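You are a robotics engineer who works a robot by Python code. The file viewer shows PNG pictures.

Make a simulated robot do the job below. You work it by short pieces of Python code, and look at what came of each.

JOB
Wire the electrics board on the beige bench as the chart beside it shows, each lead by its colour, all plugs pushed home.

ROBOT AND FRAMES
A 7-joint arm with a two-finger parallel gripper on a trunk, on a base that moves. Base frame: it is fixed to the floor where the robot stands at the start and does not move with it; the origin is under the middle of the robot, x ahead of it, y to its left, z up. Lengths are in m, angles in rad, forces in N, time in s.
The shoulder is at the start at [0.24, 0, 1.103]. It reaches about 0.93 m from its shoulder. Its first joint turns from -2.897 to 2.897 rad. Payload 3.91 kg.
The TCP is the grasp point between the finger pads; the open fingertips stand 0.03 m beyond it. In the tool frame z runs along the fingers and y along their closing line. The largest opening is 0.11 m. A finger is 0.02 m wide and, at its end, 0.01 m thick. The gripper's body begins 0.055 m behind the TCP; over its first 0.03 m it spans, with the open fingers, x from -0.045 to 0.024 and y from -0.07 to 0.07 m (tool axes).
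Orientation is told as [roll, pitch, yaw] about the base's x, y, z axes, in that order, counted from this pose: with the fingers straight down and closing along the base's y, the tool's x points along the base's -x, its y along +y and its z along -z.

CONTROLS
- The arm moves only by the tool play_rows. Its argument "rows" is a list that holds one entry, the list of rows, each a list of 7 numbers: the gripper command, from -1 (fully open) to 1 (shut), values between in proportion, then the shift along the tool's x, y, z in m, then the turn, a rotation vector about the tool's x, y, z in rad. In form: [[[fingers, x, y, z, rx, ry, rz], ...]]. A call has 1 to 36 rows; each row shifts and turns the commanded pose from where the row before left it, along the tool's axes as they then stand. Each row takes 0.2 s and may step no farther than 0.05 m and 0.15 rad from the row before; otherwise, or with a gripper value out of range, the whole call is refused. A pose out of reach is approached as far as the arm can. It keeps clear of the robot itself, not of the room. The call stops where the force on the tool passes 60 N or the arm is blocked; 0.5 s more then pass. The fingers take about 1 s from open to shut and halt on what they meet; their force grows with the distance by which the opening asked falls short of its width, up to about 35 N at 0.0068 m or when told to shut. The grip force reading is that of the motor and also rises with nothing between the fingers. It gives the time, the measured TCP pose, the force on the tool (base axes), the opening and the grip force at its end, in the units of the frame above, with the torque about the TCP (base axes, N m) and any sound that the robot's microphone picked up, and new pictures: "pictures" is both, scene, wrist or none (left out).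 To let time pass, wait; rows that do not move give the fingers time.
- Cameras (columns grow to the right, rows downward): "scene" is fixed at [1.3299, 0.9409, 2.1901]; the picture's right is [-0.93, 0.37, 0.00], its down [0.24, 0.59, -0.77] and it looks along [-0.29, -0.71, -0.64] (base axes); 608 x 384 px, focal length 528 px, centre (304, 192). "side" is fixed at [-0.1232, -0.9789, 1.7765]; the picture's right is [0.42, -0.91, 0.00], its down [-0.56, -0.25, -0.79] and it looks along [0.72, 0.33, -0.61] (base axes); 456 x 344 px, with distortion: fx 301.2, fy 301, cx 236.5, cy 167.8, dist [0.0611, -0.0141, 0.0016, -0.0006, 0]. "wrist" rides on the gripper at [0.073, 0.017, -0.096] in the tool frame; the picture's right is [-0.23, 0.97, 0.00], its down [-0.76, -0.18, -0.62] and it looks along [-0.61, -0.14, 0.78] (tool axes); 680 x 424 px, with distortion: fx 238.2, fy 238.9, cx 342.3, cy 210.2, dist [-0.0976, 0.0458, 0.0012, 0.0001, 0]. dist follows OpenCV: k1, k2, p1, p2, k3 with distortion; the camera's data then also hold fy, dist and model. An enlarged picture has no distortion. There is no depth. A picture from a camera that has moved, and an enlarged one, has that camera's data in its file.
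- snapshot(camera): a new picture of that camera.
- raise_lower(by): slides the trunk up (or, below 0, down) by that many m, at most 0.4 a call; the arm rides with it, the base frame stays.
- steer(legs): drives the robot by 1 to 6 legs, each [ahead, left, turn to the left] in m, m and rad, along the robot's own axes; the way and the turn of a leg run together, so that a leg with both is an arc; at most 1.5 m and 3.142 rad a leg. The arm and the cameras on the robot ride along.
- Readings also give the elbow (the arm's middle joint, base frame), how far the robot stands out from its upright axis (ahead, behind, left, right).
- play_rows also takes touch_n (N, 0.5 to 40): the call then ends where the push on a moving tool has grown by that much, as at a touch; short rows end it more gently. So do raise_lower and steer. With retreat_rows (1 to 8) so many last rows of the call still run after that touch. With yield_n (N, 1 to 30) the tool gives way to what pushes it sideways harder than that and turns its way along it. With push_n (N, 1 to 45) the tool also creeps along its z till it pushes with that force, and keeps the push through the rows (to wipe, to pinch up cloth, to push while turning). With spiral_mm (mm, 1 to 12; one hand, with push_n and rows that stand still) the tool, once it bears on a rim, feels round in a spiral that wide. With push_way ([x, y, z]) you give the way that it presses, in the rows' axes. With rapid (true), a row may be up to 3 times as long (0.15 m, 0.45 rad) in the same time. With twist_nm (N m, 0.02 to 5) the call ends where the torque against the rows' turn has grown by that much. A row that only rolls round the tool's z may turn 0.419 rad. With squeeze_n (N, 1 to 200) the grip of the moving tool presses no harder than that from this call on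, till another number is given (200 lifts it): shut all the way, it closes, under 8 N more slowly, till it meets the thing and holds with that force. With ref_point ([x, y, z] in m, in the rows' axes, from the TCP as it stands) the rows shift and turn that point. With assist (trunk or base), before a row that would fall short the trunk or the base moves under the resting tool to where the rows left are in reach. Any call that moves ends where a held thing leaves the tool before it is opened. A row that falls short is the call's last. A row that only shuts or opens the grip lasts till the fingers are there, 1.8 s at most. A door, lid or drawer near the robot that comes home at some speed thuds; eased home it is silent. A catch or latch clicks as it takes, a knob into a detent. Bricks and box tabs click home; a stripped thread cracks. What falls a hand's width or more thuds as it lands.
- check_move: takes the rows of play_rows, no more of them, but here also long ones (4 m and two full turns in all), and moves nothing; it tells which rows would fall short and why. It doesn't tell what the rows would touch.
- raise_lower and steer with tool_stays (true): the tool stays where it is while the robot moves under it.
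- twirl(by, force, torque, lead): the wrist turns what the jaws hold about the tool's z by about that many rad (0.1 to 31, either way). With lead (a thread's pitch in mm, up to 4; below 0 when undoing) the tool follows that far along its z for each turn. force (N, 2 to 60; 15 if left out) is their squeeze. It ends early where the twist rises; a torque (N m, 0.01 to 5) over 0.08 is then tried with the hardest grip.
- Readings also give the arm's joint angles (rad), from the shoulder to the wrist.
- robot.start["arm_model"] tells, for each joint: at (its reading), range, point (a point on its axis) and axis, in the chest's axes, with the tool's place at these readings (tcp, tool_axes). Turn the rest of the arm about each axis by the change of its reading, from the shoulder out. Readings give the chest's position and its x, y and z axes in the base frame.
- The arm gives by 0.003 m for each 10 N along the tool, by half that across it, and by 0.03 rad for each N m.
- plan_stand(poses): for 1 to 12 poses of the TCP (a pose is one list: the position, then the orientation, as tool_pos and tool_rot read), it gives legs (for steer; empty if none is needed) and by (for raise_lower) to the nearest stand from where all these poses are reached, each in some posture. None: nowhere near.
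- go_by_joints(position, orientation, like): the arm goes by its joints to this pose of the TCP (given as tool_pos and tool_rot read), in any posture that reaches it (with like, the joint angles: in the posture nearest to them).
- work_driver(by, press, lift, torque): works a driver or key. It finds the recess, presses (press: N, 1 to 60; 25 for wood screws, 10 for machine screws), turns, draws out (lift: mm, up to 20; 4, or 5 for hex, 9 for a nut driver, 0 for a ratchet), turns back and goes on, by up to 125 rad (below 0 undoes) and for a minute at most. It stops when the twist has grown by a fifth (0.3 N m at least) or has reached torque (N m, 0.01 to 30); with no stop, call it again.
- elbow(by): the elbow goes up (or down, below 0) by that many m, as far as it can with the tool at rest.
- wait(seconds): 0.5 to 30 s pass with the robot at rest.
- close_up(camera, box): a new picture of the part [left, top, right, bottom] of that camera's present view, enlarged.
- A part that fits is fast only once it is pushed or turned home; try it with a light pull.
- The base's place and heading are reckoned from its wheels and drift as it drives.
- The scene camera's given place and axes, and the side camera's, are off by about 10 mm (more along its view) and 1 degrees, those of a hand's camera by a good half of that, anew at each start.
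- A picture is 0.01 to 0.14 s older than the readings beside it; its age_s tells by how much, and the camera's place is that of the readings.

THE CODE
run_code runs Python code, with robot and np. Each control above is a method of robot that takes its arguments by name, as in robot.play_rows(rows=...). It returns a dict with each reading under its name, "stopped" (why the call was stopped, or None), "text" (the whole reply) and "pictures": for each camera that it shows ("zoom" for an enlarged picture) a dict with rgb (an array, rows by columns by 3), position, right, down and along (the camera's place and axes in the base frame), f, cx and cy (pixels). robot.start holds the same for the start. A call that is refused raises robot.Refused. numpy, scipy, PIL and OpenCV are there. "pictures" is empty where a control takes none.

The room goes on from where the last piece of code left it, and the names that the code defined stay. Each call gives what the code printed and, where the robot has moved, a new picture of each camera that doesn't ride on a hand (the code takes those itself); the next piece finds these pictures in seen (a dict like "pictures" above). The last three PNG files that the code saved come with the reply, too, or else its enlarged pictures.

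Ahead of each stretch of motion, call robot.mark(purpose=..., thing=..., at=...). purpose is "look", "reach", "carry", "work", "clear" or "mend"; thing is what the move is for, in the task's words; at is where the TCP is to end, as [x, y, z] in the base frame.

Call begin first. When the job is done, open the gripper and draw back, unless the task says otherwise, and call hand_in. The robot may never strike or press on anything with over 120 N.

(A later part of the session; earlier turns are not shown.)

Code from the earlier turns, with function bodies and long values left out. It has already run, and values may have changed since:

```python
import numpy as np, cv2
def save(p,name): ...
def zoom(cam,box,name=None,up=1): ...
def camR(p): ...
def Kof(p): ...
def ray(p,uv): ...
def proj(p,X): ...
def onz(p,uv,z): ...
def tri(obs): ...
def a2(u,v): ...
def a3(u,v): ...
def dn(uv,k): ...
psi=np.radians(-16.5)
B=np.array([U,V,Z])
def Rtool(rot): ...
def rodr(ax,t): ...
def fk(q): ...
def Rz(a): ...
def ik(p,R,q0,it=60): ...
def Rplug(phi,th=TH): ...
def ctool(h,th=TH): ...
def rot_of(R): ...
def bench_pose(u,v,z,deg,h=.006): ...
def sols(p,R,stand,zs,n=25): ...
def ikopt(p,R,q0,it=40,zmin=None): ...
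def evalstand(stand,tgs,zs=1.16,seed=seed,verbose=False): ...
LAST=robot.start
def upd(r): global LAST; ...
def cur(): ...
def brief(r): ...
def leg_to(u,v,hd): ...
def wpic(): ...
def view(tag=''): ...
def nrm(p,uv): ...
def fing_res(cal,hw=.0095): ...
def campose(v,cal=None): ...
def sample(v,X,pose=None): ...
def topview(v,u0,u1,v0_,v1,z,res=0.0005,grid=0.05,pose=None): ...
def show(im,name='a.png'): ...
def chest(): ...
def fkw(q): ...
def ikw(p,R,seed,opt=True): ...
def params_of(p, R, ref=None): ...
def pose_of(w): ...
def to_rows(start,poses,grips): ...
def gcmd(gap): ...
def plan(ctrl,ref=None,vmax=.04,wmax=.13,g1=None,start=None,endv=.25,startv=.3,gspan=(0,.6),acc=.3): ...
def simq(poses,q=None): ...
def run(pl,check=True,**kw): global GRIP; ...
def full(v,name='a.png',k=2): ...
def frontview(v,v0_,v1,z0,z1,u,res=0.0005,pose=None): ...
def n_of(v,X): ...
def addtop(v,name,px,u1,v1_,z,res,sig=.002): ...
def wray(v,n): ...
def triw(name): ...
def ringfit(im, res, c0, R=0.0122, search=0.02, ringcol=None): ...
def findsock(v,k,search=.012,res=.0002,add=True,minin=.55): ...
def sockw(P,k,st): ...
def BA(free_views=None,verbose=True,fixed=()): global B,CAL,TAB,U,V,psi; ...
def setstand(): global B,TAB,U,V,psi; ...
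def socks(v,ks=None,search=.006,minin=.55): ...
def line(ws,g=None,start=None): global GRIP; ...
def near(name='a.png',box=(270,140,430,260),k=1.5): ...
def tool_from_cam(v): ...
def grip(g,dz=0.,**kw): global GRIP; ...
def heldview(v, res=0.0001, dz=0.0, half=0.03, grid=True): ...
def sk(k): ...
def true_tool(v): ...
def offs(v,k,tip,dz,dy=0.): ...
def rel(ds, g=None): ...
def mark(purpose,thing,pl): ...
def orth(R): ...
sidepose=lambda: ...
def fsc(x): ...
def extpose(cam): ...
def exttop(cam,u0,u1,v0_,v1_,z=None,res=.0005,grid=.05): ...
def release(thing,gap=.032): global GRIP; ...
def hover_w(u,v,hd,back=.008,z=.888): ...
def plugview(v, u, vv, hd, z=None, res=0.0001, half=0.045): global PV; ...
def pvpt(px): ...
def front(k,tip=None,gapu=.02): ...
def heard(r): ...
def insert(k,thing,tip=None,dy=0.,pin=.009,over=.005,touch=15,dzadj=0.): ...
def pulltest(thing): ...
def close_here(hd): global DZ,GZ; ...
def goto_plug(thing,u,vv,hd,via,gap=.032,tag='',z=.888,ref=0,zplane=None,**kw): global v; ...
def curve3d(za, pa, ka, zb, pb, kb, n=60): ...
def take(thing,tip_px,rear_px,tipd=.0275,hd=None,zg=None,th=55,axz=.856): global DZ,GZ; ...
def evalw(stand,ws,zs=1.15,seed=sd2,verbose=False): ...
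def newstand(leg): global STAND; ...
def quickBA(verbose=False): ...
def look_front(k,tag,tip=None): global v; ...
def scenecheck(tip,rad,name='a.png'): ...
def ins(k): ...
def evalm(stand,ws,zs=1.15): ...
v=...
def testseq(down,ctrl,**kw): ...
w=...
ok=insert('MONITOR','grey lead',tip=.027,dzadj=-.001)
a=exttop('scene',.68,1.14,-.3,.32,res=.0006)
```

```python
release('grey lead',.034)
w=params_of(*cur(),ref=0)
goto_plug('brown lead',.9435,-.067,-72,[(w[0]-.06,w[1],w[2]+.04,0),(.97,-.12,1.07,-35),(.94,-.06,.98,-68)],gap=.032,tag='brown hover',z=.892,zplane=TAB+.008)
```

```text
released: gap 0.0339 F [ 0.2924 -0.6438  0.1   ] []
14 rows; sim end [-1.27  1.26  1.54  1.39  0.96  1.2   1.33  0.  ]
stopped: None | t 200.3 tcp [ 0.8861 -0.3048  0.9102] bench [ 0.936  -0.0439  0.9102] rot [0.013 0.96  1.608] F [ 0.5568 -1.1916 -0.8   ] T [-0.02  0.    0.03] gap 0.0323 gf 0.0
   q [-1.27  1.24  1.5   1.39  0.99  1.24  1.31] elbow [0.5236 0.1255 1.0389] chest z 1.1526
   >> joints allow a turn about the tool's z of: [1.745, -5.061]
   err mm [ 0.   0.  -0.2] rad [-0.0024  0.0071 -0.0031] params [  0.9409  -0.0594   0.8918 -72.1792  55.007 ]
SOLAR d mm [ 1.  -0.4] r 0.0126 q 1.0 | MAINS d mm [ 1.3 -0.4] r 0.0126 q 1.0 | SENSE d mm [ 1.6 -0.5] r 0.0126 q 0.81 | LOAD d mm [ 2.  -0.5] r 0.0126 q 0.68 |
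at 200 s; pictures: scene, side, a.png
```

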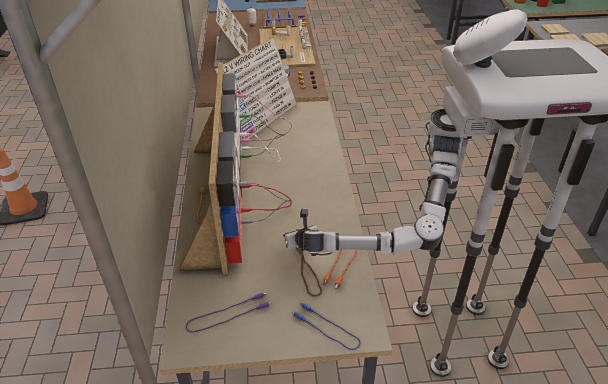

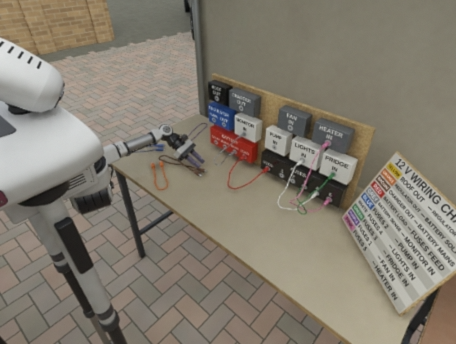

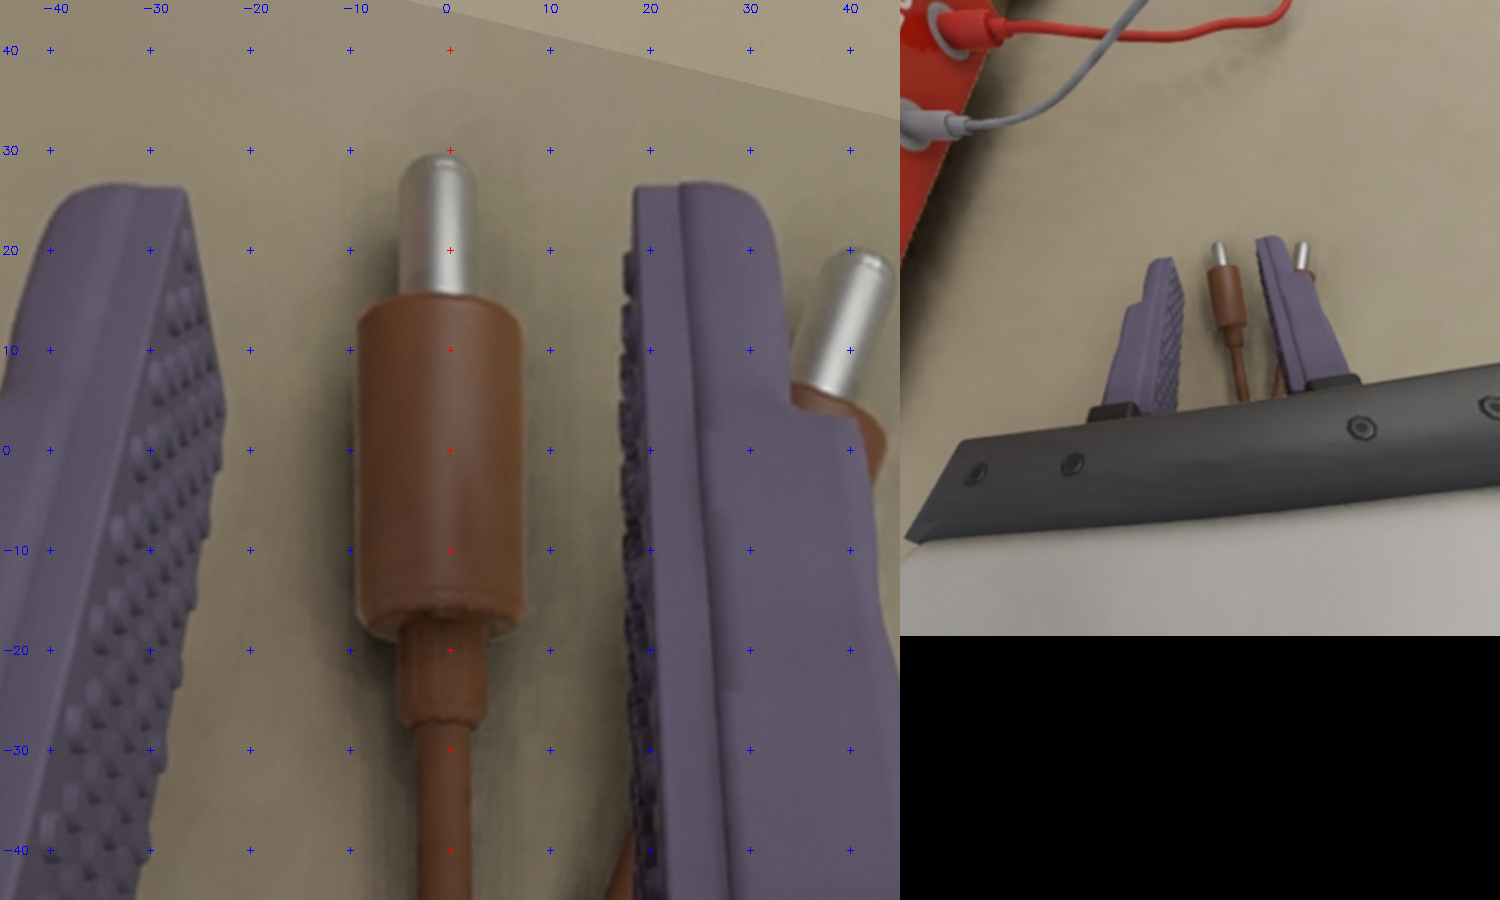

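```python
GRIP=gcmd(.026)
if take('brown lead',(438,160),(443,722),tipd=.0345,axz=.8573):
    w=params_of(*cur(),ref=-72);f=front('MAINS',tip=.035)
    pl=plan([(w[0]+.015,w[1]-.005,.90,-65),(1.0,-.07,.925,-25),(1.03,f[1],f[2]+.003,0),f],vmax=.03)
    mark('carry','brown lead',pl)
    if run(pl) is not None:
        look_front('MAINS','MAINS front',tip=.035);scenecheck(.035,.008,'b.png')
```

```text
plug [ 0.9427 -0.0615] -71.5
stopped: None | t 202.2 tcp [ 0.8854 -0.3073  0.8789] bench [ 0.9361 -0.0465  0.8789] rot [-0.009  0.955  1.601] F [0.1358 0.2481 0.3   ] T [ 0.03 -0.01 -0.01] gap 0.0261 gf 0.0
   q [-1.26  1.2   1.53  1.37  1.02  1.21  1.35] elbow [0.5209 0.1148 1.0189] chest z 1.1526
   >> joints allow a turn about the tool's z of: [1.745, -5.061]
   err mm [-1.4 -0.4  2.5] rad [ 0.0063 -0.0034 -0.001 ] params [  0.9413  -0.0618   0.8604 -71.5492  54.7189]
gap 0.0154 grip z 0.8592 0.8606 0.8589 DZ -0.0019
stopped: None | t 206.0 tcp [ 0.994  -0.3481  0.9274] bench [ 1.0517 -0.0551  0.9274] rot [0.013 0.961 2.867] F [ 0.1078  0.3441 -0.8   ] T [0.   0.   0.01] gap 0.0154 gf 35.3
   q [-1.15  1.33  1.64  1.71  2.5   0.78 -0.88] elbow [0.5626 0.1108 1.0642] chest z 1.1531
   >> joints allow a turn about the tool's z of: [5.061, -2.967]
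   err mm [ 2.1  1.4 -1.4] rad [-0.0074 -0.0011 -0.0008] params [ 1.0681 -0.0553  0.909  -0.0443 55.0643]
cam params [ 1.0678 -0.0558  0.9084 -0.018  55.028 ]
SOLAR d mm [0.2 0.1] r 0.0127 q 1.0 | MAINS d mm [0.5 0.2] r 0.0126 q 1.0 | SENSE d mm [0.7 0.3] r 0.0126 q 0.81 | LOAD d mm [1.1 0.4] r 0.0126 q 0.74 | 
socket - tip (u,v,z) mm [18.4 -0.3  1.8] axis [ 1.     -0.0012  0.0001]
px per mm 10.173148860403584
at 206 s; pictures: scene, side, a.png, b.png
```

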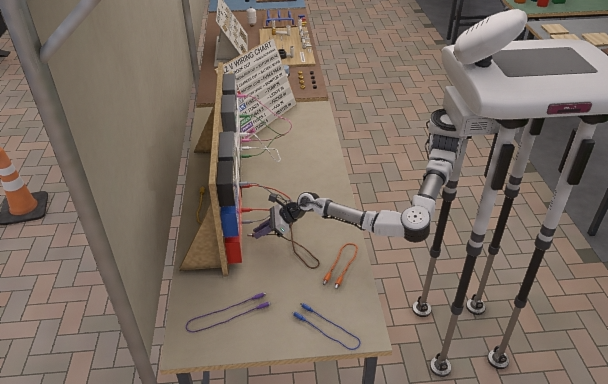

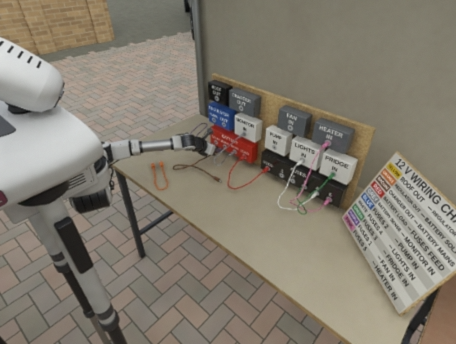

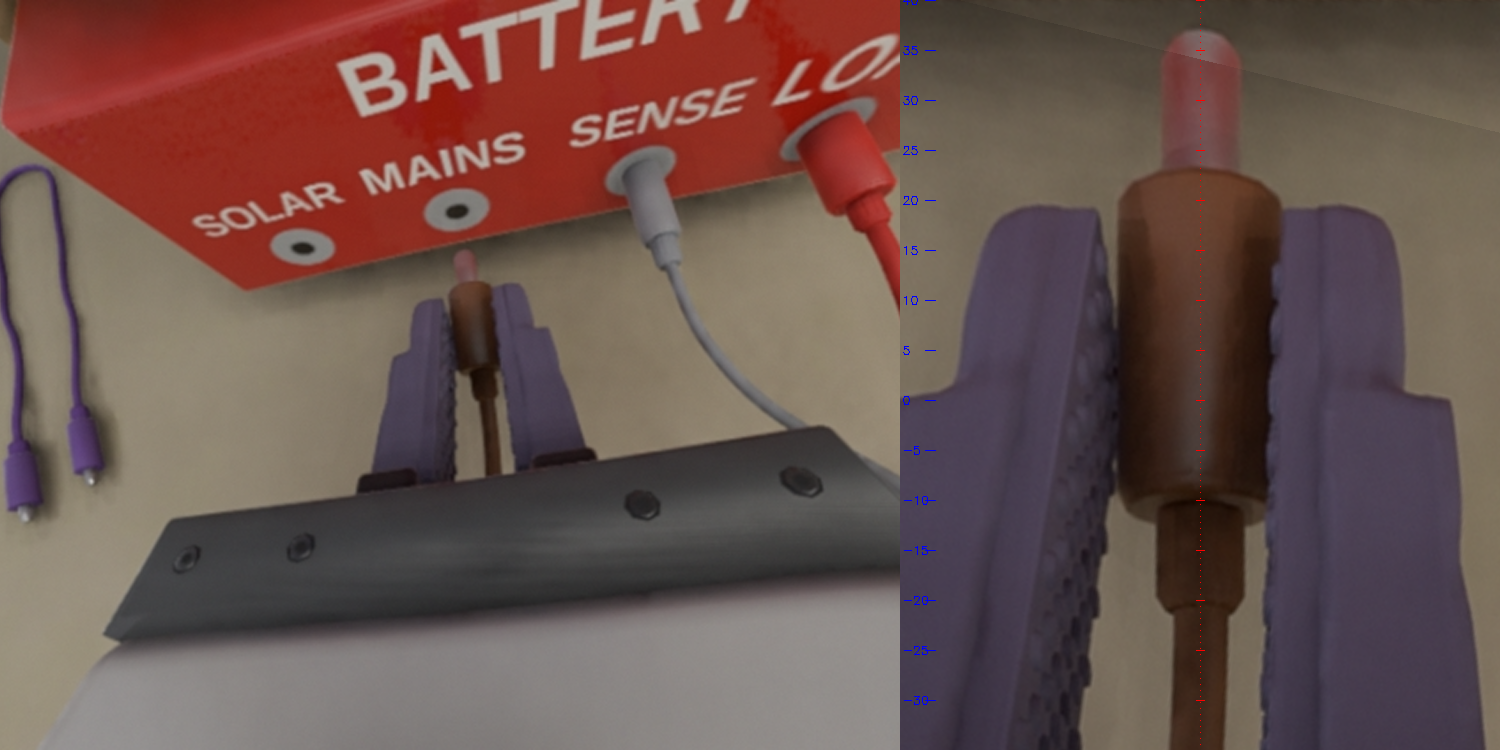

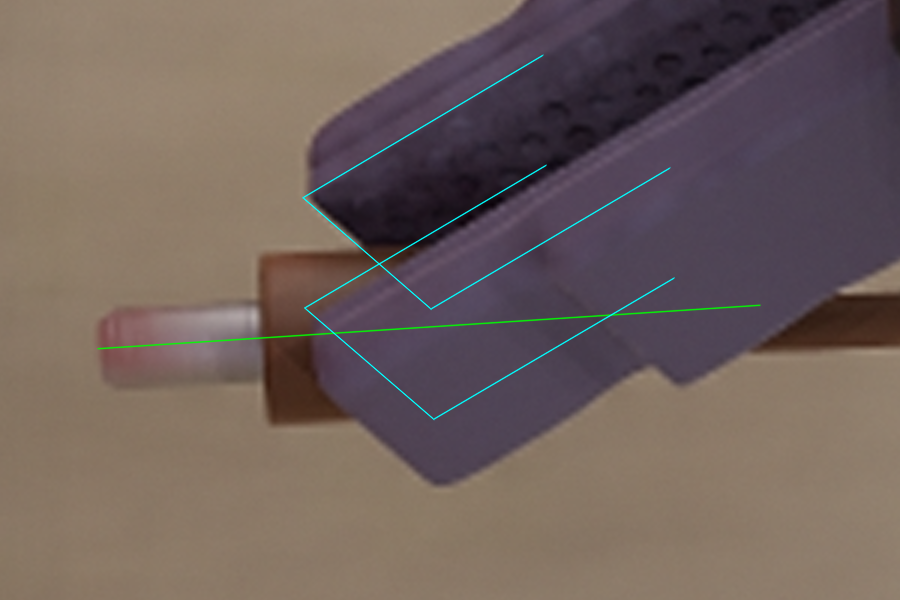

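```python
ok=insert('MAINS','brown lead',tip=.0357,pin=.0165,touch=20,dzadj=-.0007);print(ok)
near('a.png',k=1)
a=exttop('scene',.78,1.14,-.3,.2,res=.0007);b=exttop('side',.78,1.14,-.3,.2,res=.0007);show(np.hstack([a,b]),'b.png')
```

```text
socket - tip (u,v,z) mm [17.7 -0.3  1.8] axis [ 1.     -0.0012  0.0001]
stopped: None | t 209.4 tcp [ 1.0268 -0.3575  0.93  ] bench [ 1.0859 -0.055   0.93  ] rot [0.013 0.952 2.868] F [-13.4924   0.5351  -1.1   ] T [0.09 0.28 0.03] gap 0.0154 gf 34.8
   q [-1.06  1.35  1.62  1.57  2.43  0.75 -0.83] elbow [0.5937 0.0933 1.0714] chest z 1.153
   >> joints allow a turn about the tool's z of: [5.061, -3.142]
   >> heard: snap
   err mm [-5.1  0.4  1.5] rad [-0.0001  0.009   0.001 ] params 
depth mm 16.4 of 16.5 ['heard: snap']
pull: F [ 3.2965 -0.1926  1.14  ] moved mm 0.1 [] None
True
at 211 s; pictures: scene, side, a.png, b.png
```

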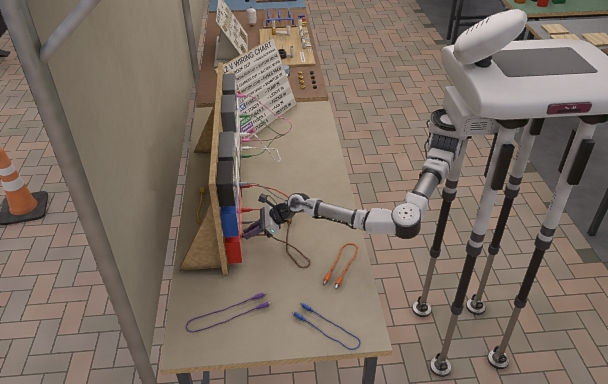

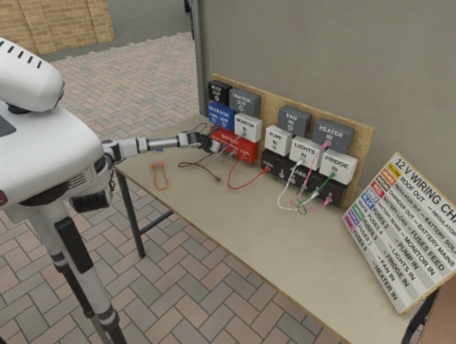

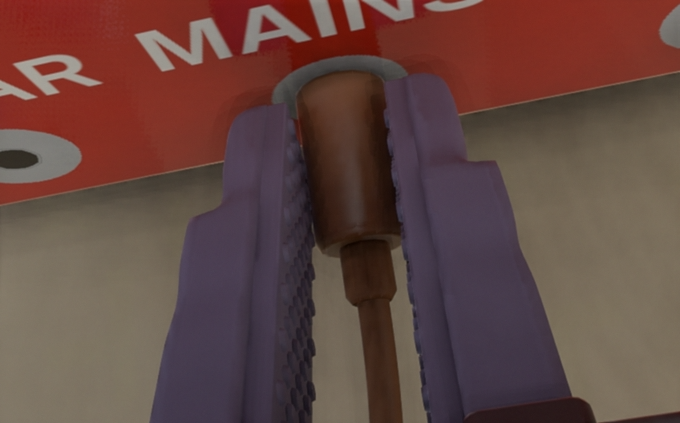

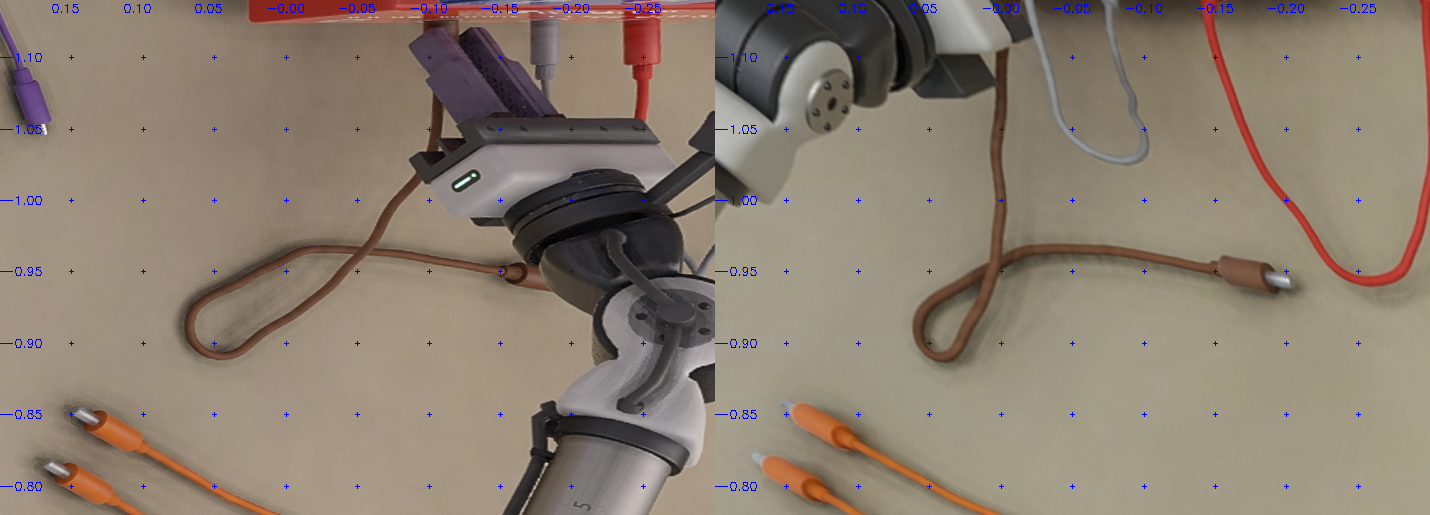

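```python
def goto_plug(thing,u,vv,hd,via,gap=.032,tag='',z=.888,ref=0,zplane=None,back=.008,last=(.01,.035),**kw):
    global v
    w=params_of(*cur(),ref=ref);hv=hover_w(u,vv,hd,back=back,z=z);h=np.radians(hd)
    pl=plan(list(via)+[(hv[0]-last[0]*np.cos(h),hv[1]-last[0]*np.sin(h),z+last[1],hd),hv],ref=ref,g1=gcmd(gap),**kw)
    q=simq(pl['poses']);print(len(q),'rows; sim end',np.round(q[-1],2))
    mark('reach',thing,pl)
    if run(pl) is None: return
    v=view(tag);socks(v)
    f=cv2.resize(v['full']['rgb'],(1020,636),interpolation=cv2.INTER_CUBIC)[:,210:810];f=np.vstack([f,np.zeros((900-636,600,3),np.uint8)])
    show(np.hstack([plugview(v,u,vv,hd,z=zplane)[:900,:900],f]))
release('brown lead',.036)
w=params_of(*cur(),ref=0)
goto_plug('brown lead',.948,-.172,-98,[(w[0]-.06,w[1]+.005,w[2]+.045,0),(.98,-.06,.985,-45)],gap=.036,tag='brown2 hover',z=.892,zplane=TAB+.008,back=.04,last=(.035,.04))
```

```text
released: gap 0.0362 F [-0.22    0.0399  0.6   ] []
16 rows; sim end [-0.95  1.29  1.48  1.1   0.91  1.54  1.61  0.  ]
stopped: None | t 215.1 tcp [ 0.8868 -0.3803  0.9114] bench [ 0.9579 -0.1162  0.9114] rot [0.003 0.958 1.151] F [-0.1078 -0.3441 -0.1   ] T [0.   0.   0.02] gap 0.0362 gf 0.2
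   q [-0.94  1.27  1.45  1.09  0.93  1.55  1.6 ] elbow [0.62   0.0645 1.0546] chest z 1.1548
   >> joints allow a turn about the tool's z of: [1.396, -5.061]
   err mm [2.1 0.1 1. ] rad [0.0021 0.0014 0.0018] params [  0.9556  -0.1322   0.893  -97.8951  54.8895]
MAINS d mm [0.5 0.7] r 0.0122 q 0.54 | SENSE d mm [1.  0.4] r 0.0126 q 0.81 | LOAD d mm [1.3 0.5] r 0.0126 q 0.76 | FEED d mm [2.2 0.6] r 0.0125 q 0.76 |
at 215 s; pictures: scene, side, a.png
```

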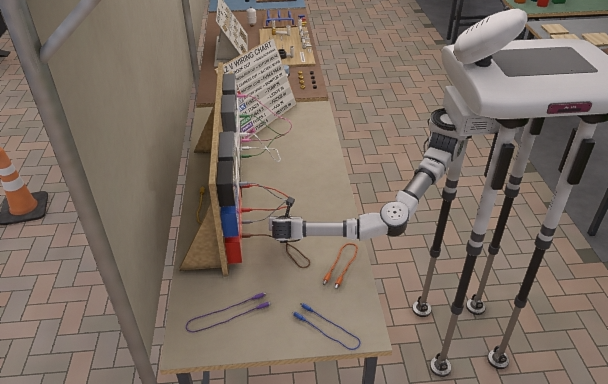

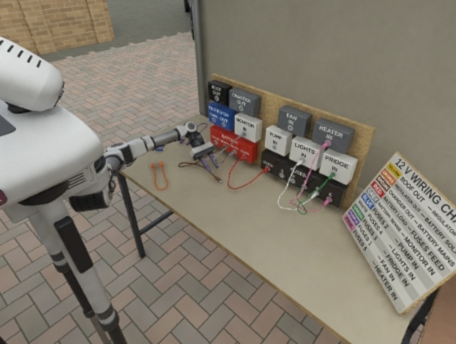

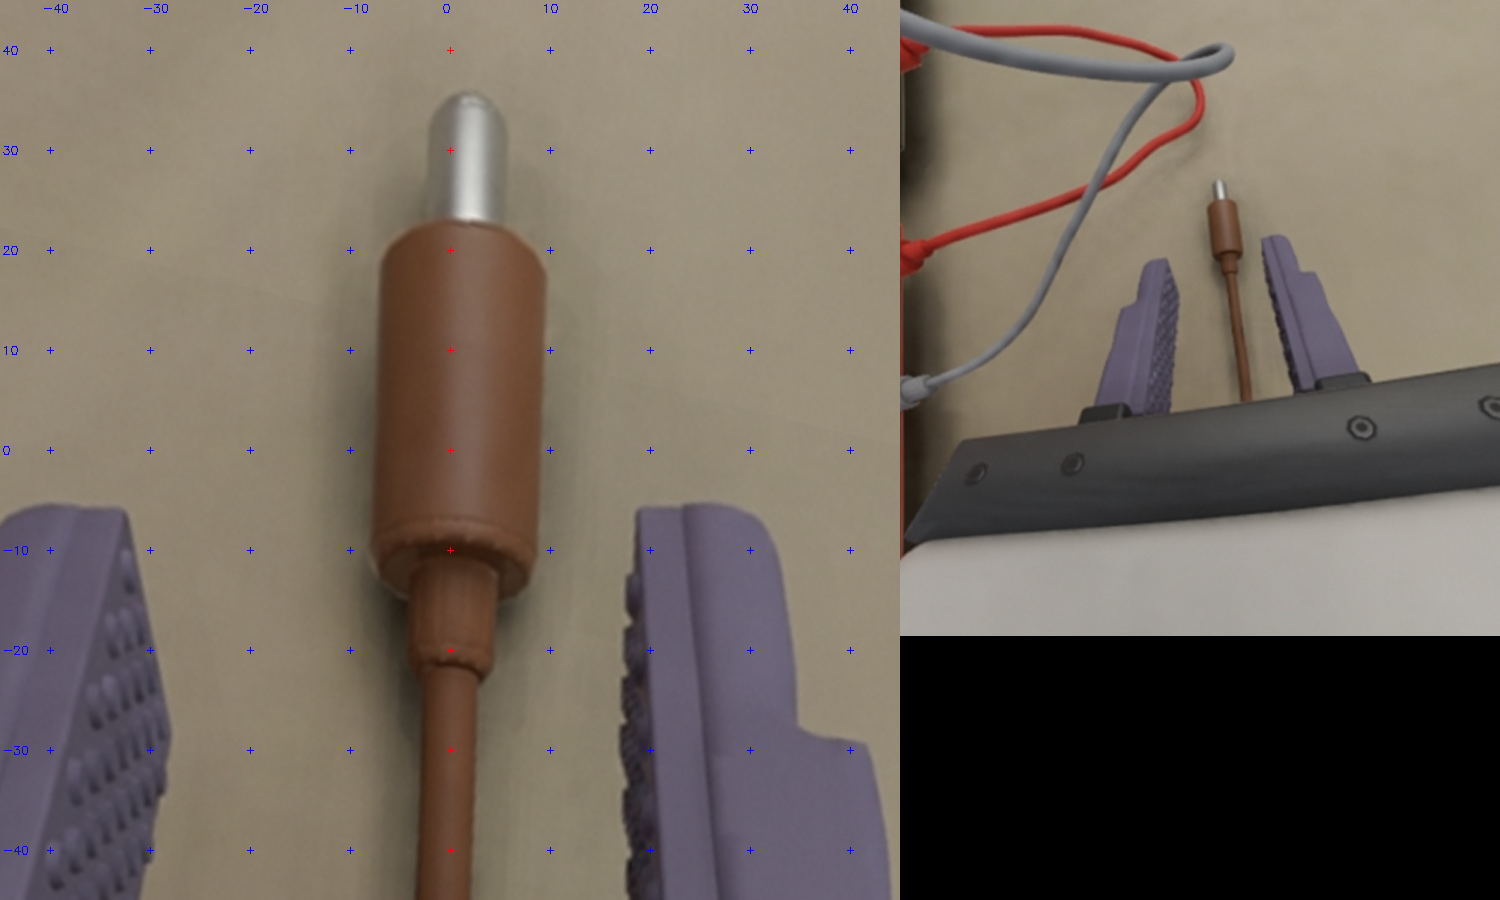

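```python
if take('brown lead',(470,103),(449,668),tipd=.0345,axz=.8573):
    w=params_of(*cur(),ref=-100);f=front('CHARGER',tip=.035)
    pl=plan([(w[0]-.015,w[1]+.035,.895,-95),(.87,-.10,.98,-65),(.90,-.12,1.12,-15),(1.0,f[1],f[2],0),f],vmax=.033)
    print(np.round(simq(pl['poses']),2)[::4])
    mark('carry','brown lead',pl)
    if run(pl) is not None:
        look_front('CHARGER','CHARGER front',tip=.035);scenecheck(.035,.008,'b.png');zs1=zoom('scene',[225,130,375,290],'c.png',1.5)
```

```text
plug [ 0.9473 -0.1721] -100.1
stopped: None | t 218.2 tcp [ 0.8662 -0.4166  0.8772] bench [ 0.9483 -0.1568  0.8772] rot [0.003 0.957 1.116] F [ 0.4563 -0.4917  0.    ] T [ 0.01 -0.01  0.  ] gap 0.0362 gf 0.0
   q [-0.92  1.21  1.48  1.15  0.97  1.49  1.6 ] elbow [0.6201 0.0538 1.0326] chest z 1.1549
   >> joints allow a turn about the tool's z of: [1.396, -5.236]
   err mm [-1.8 -0.7  0.8] rad [0.0032 0.0012 0.004 ] params [  0.9455  -0.1728   0.8588 -99.9004  54.8322]
gap 0.0155 grip z 0.8582 0.8588 0.8578 DZ -0.0009
[[-0.96  1.22  1.48  1.19  0.97  1.48  1.56  0.  ]
 [-1.35  1.27  1.47  1.69  1.02  1.19  1.11  0.  ]
 [-1.55  1.49  1.48  2.07  1.26  0.78  0.42  0.  ]
 [-1.46  1.9   1.46  2.19  1.84  0.64 -0.75  0.  ]
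 [-1.08  2.01  1.51  1.87  1.96  0.89 -1.12  0.  ]]
stopped: None | t 223.1 tcp [ 0.9625 -0.4513  1.1804] bench [ 1.0505 -0.1631  1.1804] rot [0.005 0.964 2.857] F [-0.0118 -0.316  -0.5   ] T [0.   0.   0.03] gap 0.0155 gf 35.1
   q [-0.98  1.87  1.45  1.75  2.02  1.   -1.01] elbow [0.609  0.0688 1.264 ] chest z 1.1533
   >> joints allow a turn about the tool's z of: [4.014, -2.793]
   err mm [ 0.7 -1.9 -1.9] rad [-0.0029 -0.0041 -0.0042] params [ 1.0668 -0.1632  1.1621 -0.2432 55.2336]
cam params [ 1.0671 -0.1641  1.1608 -0.3813 55.061 ]
ROOF d mm [-1.7  0.3] r 0.0125 q 1.0 | CHARGER d mm [-1.  -0.1] r 0.0126 q 1.0 | PANEL d mm [-1.8  0.9] r 0.0126 q 0.99 | REGOUT d mm [-1.2  0.3] r 0.0126 q 0.99 | MONITOR d mm [-2.2 -0.5] r 0.0116 q 0.43 | SOLAR d mm [-1.3  0.9] r 0.0126 q 0.79 | MAINS d mm [-1.3 -0. ] r 0.0129 q 0.17 | SENSE d mm [ 5.9 -2.1] r 0.0106 q 0.21 | PUMP d mm [-2.  -1.4] r 0.0127 q 0.99 | FEED d mm [-1.7 -2. ] r 0.0127 q 0.61 | F1 d mm [-2.7 -3.1] r 0.0128 q 0.71 | F2 d mm [-3.6 -3.6] r 0.0127 q 0.81 | 
socket - tip (u,v,z) mm [19.   2.2  2.8] axis [ 1.     -0.0044  0.0017]
px per mm 10.627990525000653
at 223 s; pictures: scene, side, a.png, b.png, c.png
```

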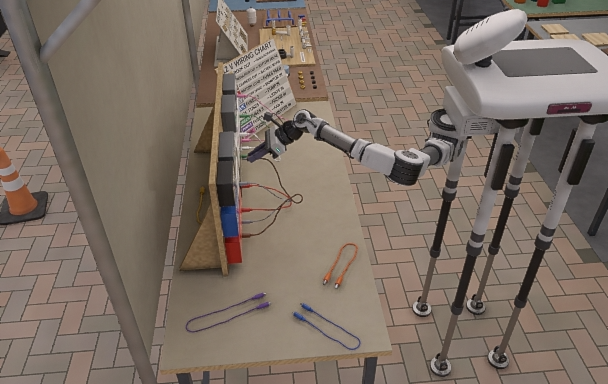

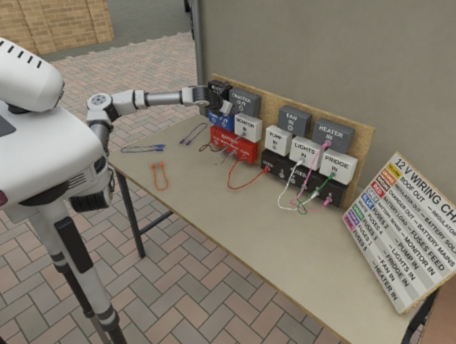

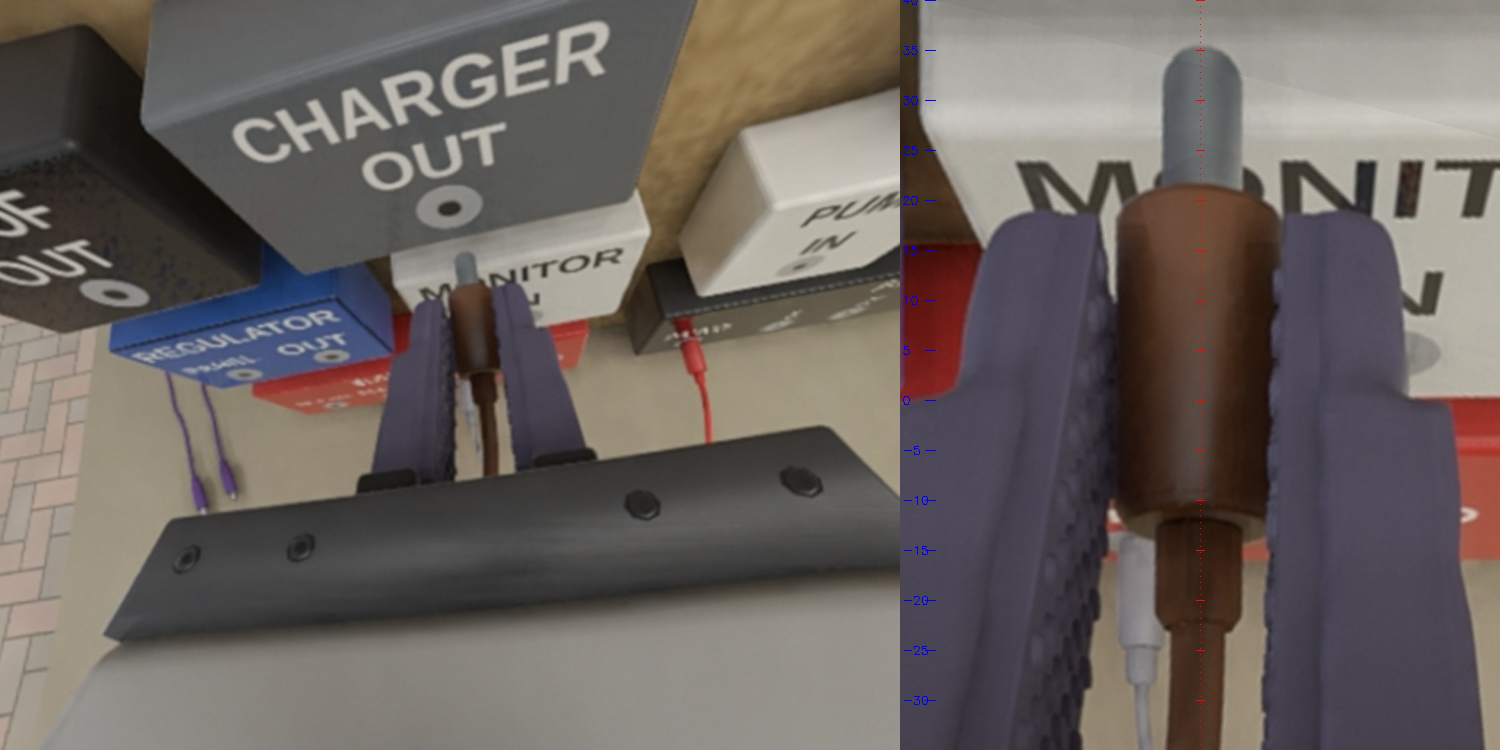

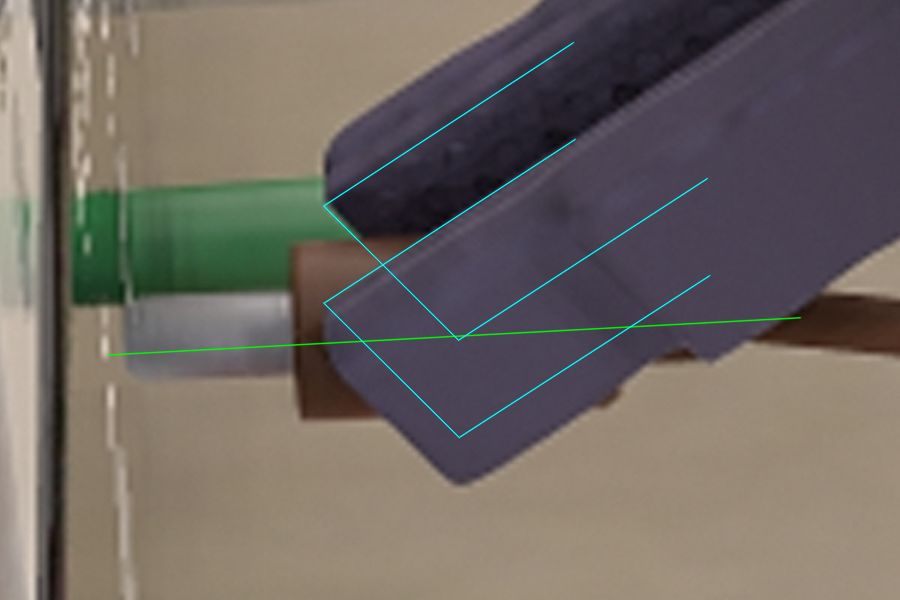

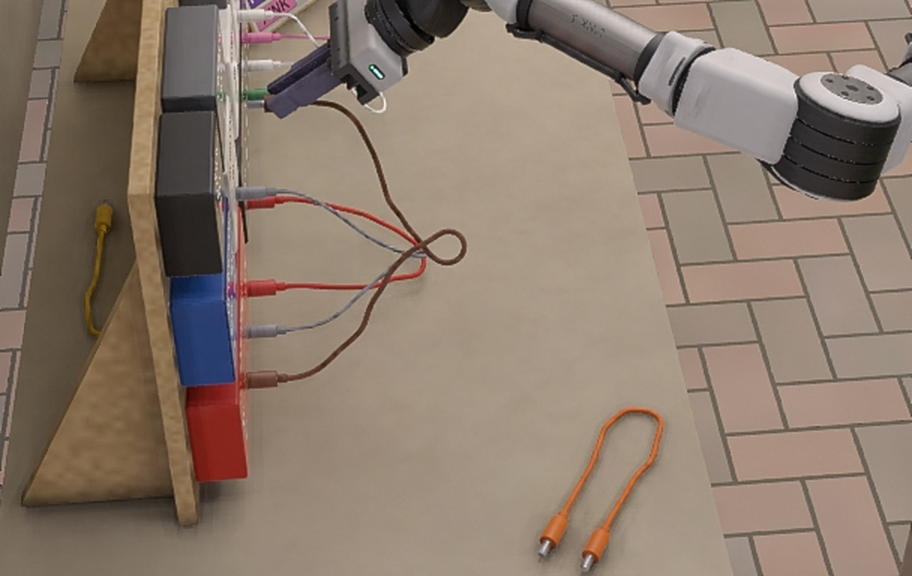

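```python
ok=insert('CHARGER','brown lead',tip=.0337,pin=.0165,touch=20,dy=.0003,dzadj=-.0013);print(ok)
near('a.png',k=1)
```

```text
socket - tip (u,v,z) mm [20.3  2.5  2.8] axis [ 1.     -0.0044  0.0017]
stopped: stopped in row 12: the force on the tool changed by as much as was asked; the commanded pose now lies on the row's line, as far along as the tool got | t 226.0 tcp [ 0.9871 -0.4555  1.1835] bench [ 1.0752 -0.1603  1.1835] rot [0.003 0.947 2.856] F [-0.3191 -1.7602 -2.2   ] T [-0.03  0.05 -0.09] gap 0.0155 gf 35.2
   q [-0.92  1.86  1.46  1.64  1.98  1.   -0.94] elbow [0.6242 0.06   1.2618] chest z 1.1533
   >> joints allow a turn about the tool's z of: [4.014, -2.793]
   >> stopped in row 12: the force on the tool changed by as much as was asked; the commanded pose now lies on the row's line, as far along as the tool got
   err mm [-17.    0.3   1.6] rad [0.0012 0.017  0.0006] params 
depth mm 4.5 of 16.5 []
False
at 226 s; pictures: scene, side, a.png
```

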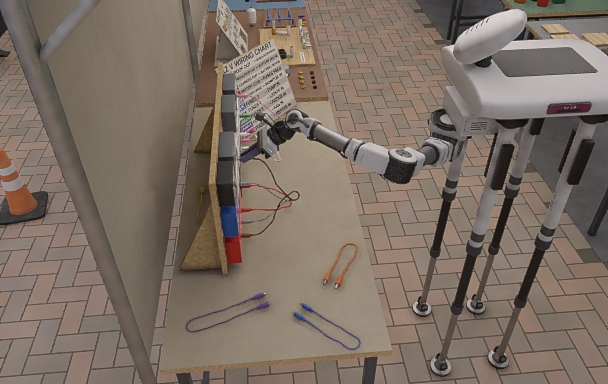

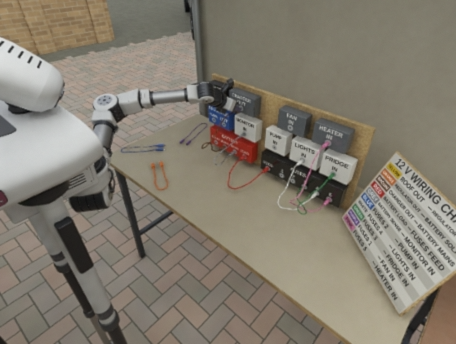

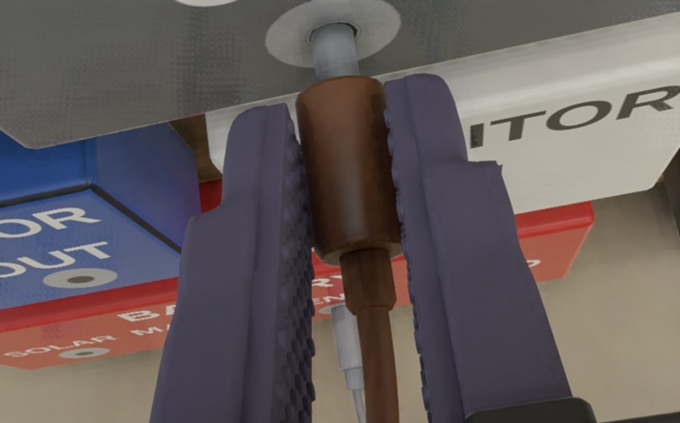

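```python
m0=B@cur()[0]
pl=rel([(.001,-.0003,-.0004)]+[(.002,0,0)]*8);mark('work','brown lead',pl);r=run(pl,touch_n=22)
print('more depth',(B@cur()[0]-m0)*1000)
if heard(r): print(pulltest('brown lead'))
near('a.png',k=1)
```

```text
stopped: None | t 228.3 tcp [ 0.9989 -0.4587  1.1836] bench [ 1.0875 -0.1601  1.1836] rot [-0.002  0.948  2.851] F [-8.6593 -1.3845 -3.9   ] T [ 0.05  0.28 -0.05] gap 0.0155 gf 35.1
   q [-0.89  1.86  1.47  1.59  1.98  0.99 -0.91] elbow [0.6344 0.052  1.2597] chest z 1.1534
   >> joints allow a turn about the tool's z of: [4.014, -2.793]
   >> heard: snap
   err mm [-4.8  0.5  0.5] rad [ 0.0029 -0.001  -0.0009] params 
more depth [12.2239  0.2384  0.1   ]
pull: F [ 2.0288 -2.2721 -2.42  ] moved mm -0.0 [] None
True
at 229 s; pictures: scene, side, a.png
```

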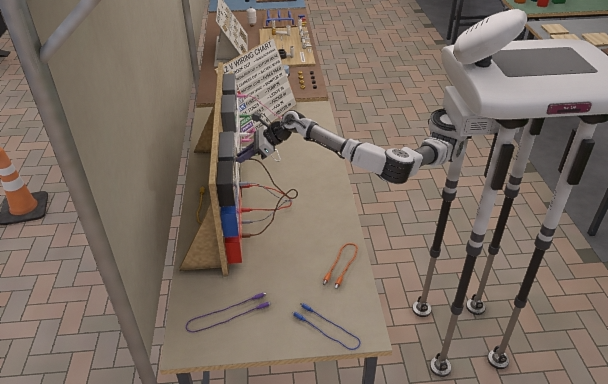

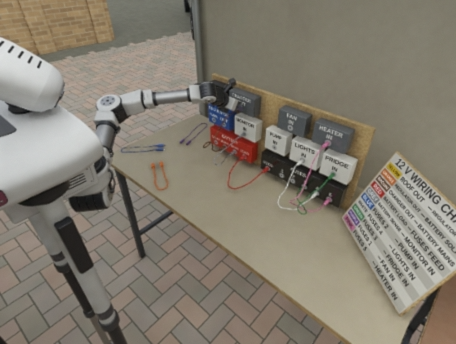

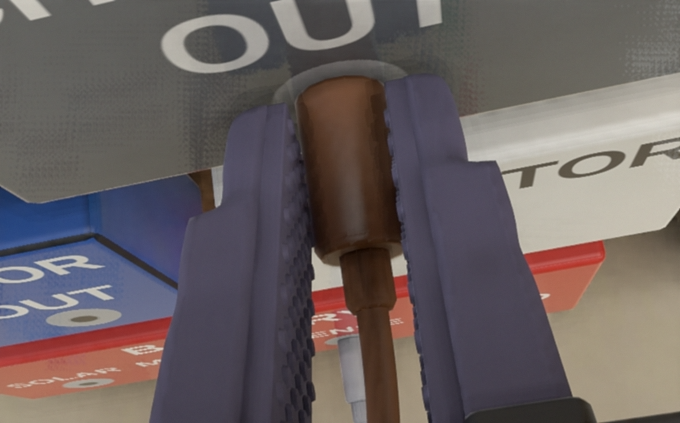

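```python
release('brown lead',.036)
w=params_of(*cur(),ref=0)
goto_plug('orange lead',.838,.116,58,[(w[0]-.06,w[1],w[2]+.04,0),(.95,-.08,1.21,10),(.86,.08,1.12,35)],gap=.034,tag='orange hover',z=.892,zplane=TAB+.008,last=(.0,.07))
```

```text
released: gap 0.0356 F [ 0.316  -0.0118  0.4   ] []
17 rows; sim end [-1.45  1.59  1.95  2.17  2.71  1.54 -1.95  0.  ]
stopped: None | t 234.2 tcp [ 0.8195 -0.1417  0.9098] bench [0.8263 0.0939 0.9098] rot [ 0.     0.962 -2.417] F [ 0.3883 -0.6158 -0.1   ] T [ 0.03 -0.03  0.03] gap 0.0346 gf 0.0
   q [-1.47  1.52  1.91  2.17  2.75  1.57 -1.88] elbow [0.459  0.1582 1.1277] chest z 1.1548
   >> joints allow a turn about the tool's z of: [5.411, -1.222]
   err mm [ 1.2 -1.5 -0.6] rad [ 0.0018 -0.0011 -0.0034] params [ 0.835   0.1077  0.8914 57.8062 55.1185]
at 234 s; pictures: scene, side, a.png
```

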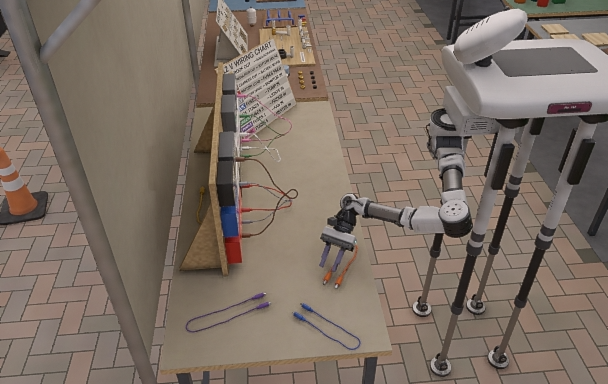

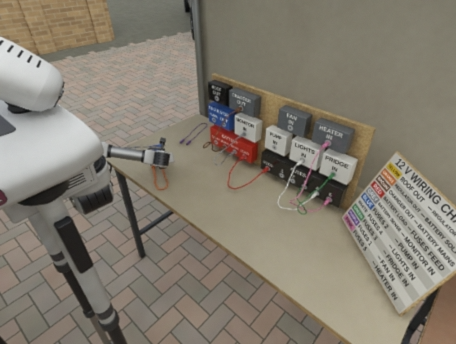

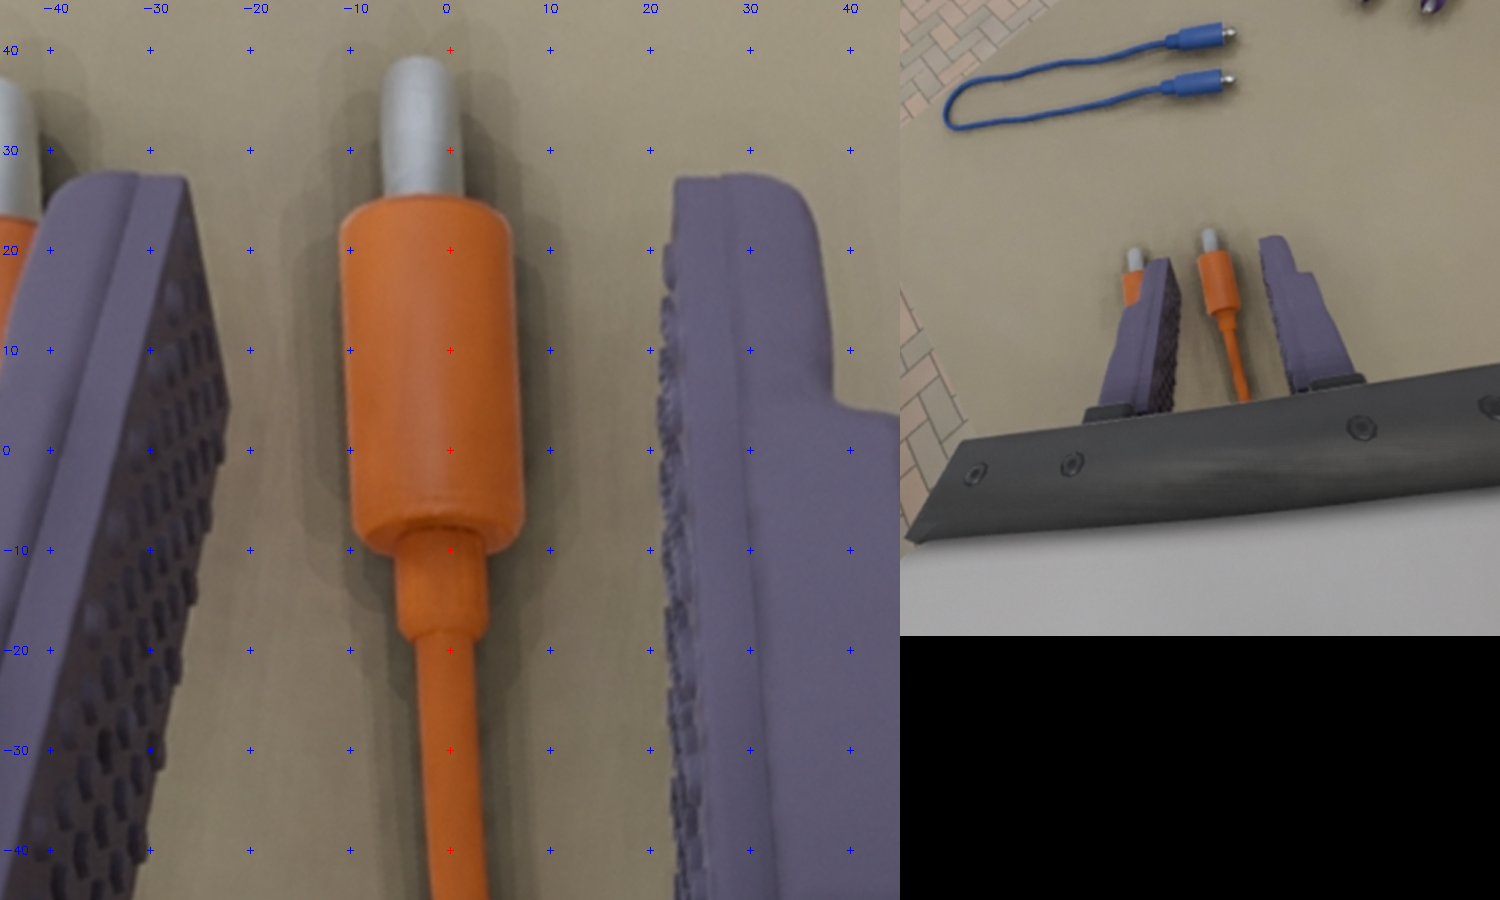

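```python
x,y,h=LAST['robot x, y, heading'];st_now=(*(B@np.array([x,y,0]))[:2],h-psi)
print(evalw(st_now,[(.82,.14,.858,h) for h in (110,125,140)]+[(.88,.17,.858,h) for h in (90,110)]))
if take('orange lead',(419,63),(444,634),tipd=.0345,axz=.8573):
    w=params_of(*cur(),ref=58);f=front('SOLAR',tip=.035)
    pl=plan([(w[0]+.04,w[1]+.025,.895,52),(.99,.13,.92,30),(1.03,.03,.92,8),(1.04,f[1],f[2]+.003,0),f],vmax=.028)
    mark('carry','orange lead',pl)
    if run(pl) is not None:
        look_front('SOLAR','SOLAR front',tip=.035);scenecheck(.035,.008,'b.png');show(exttop('scene',.68,1.14,-.15,.42,res=.0008),'c.png')
```

```text
[0.27, 0.22, 0.17, 0.38, 0.28]
plug [0.8389 0.1204] 60.5
stopped: None | t 236.4 tcp [ 0.8275 -0.1297  0.8779] bench [0.8307 0.1076 0.8779] rot [ 0.003  0.964 -2.361] F [-1.016  -0.0885 -0.1   ] T [-0.01  0.03  0.01] gap 0.0346 gf 0.0
   q [-1.42  1.54  2.    2.09  2.75  1.54 -1.98] elbow [0.4762 0.1588 1.1264] chest z 1.1512
   >> joints allow a turn about the tool's z of: [5.585, -1.222]
   err mm [-0.2  1.4  1.5] rad [ 0.0027 -0.0035  0.0064] params [ 0.8387  0.1219  0.8596 60.8735 55.2333]
gap 0.0153 grip z 0.8585 0.8596 0.8581 DZ -0.0012
stopped: None | t 240.3 tcp [ 1.0096 -0.2863  0.9252] bench [1.0494 0.0084 0.9252] rot [0.    0.959 2.858] F [-0.1122  0.3839  0.8   ] T [-0.04  0.   -0.01] gap 0.0153 gf 35.0
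   q [-1.14  1.71  1.99  1.64  2.47  0.44 -1.24] elbow [0.5691 0.1199 1.1854] chest z 1.1524
   >> joints allow a turn about the tool's z of: [4.887, -3.142]
   err mm [-0.6  0.1 -3. ] rad [-0.      0.0009  0.0007] params [ 1.0656  0.0084  0.9068  0.0414 54.9467]
cam params [ 1.0659  0.0069  0.9066  0.0602 54.8917]
SOLAR d mm [-0.4 -0.1] r 0.0126 q 1.0 | MAINS d mm [-0.1 -0.2] r 0.0126 q 0.75 | SENSE d mm [-0.1 -0.2] r 0.0126 q 0.81 | 
socket - tip (u,v,z) mm [20.5  1.1  2.8] axis [ 1.      0.0016 -0.0016]
px per mm 10.440567173747576
at 240 s; pictures: scene, side, a.png, b.png, c.png
```

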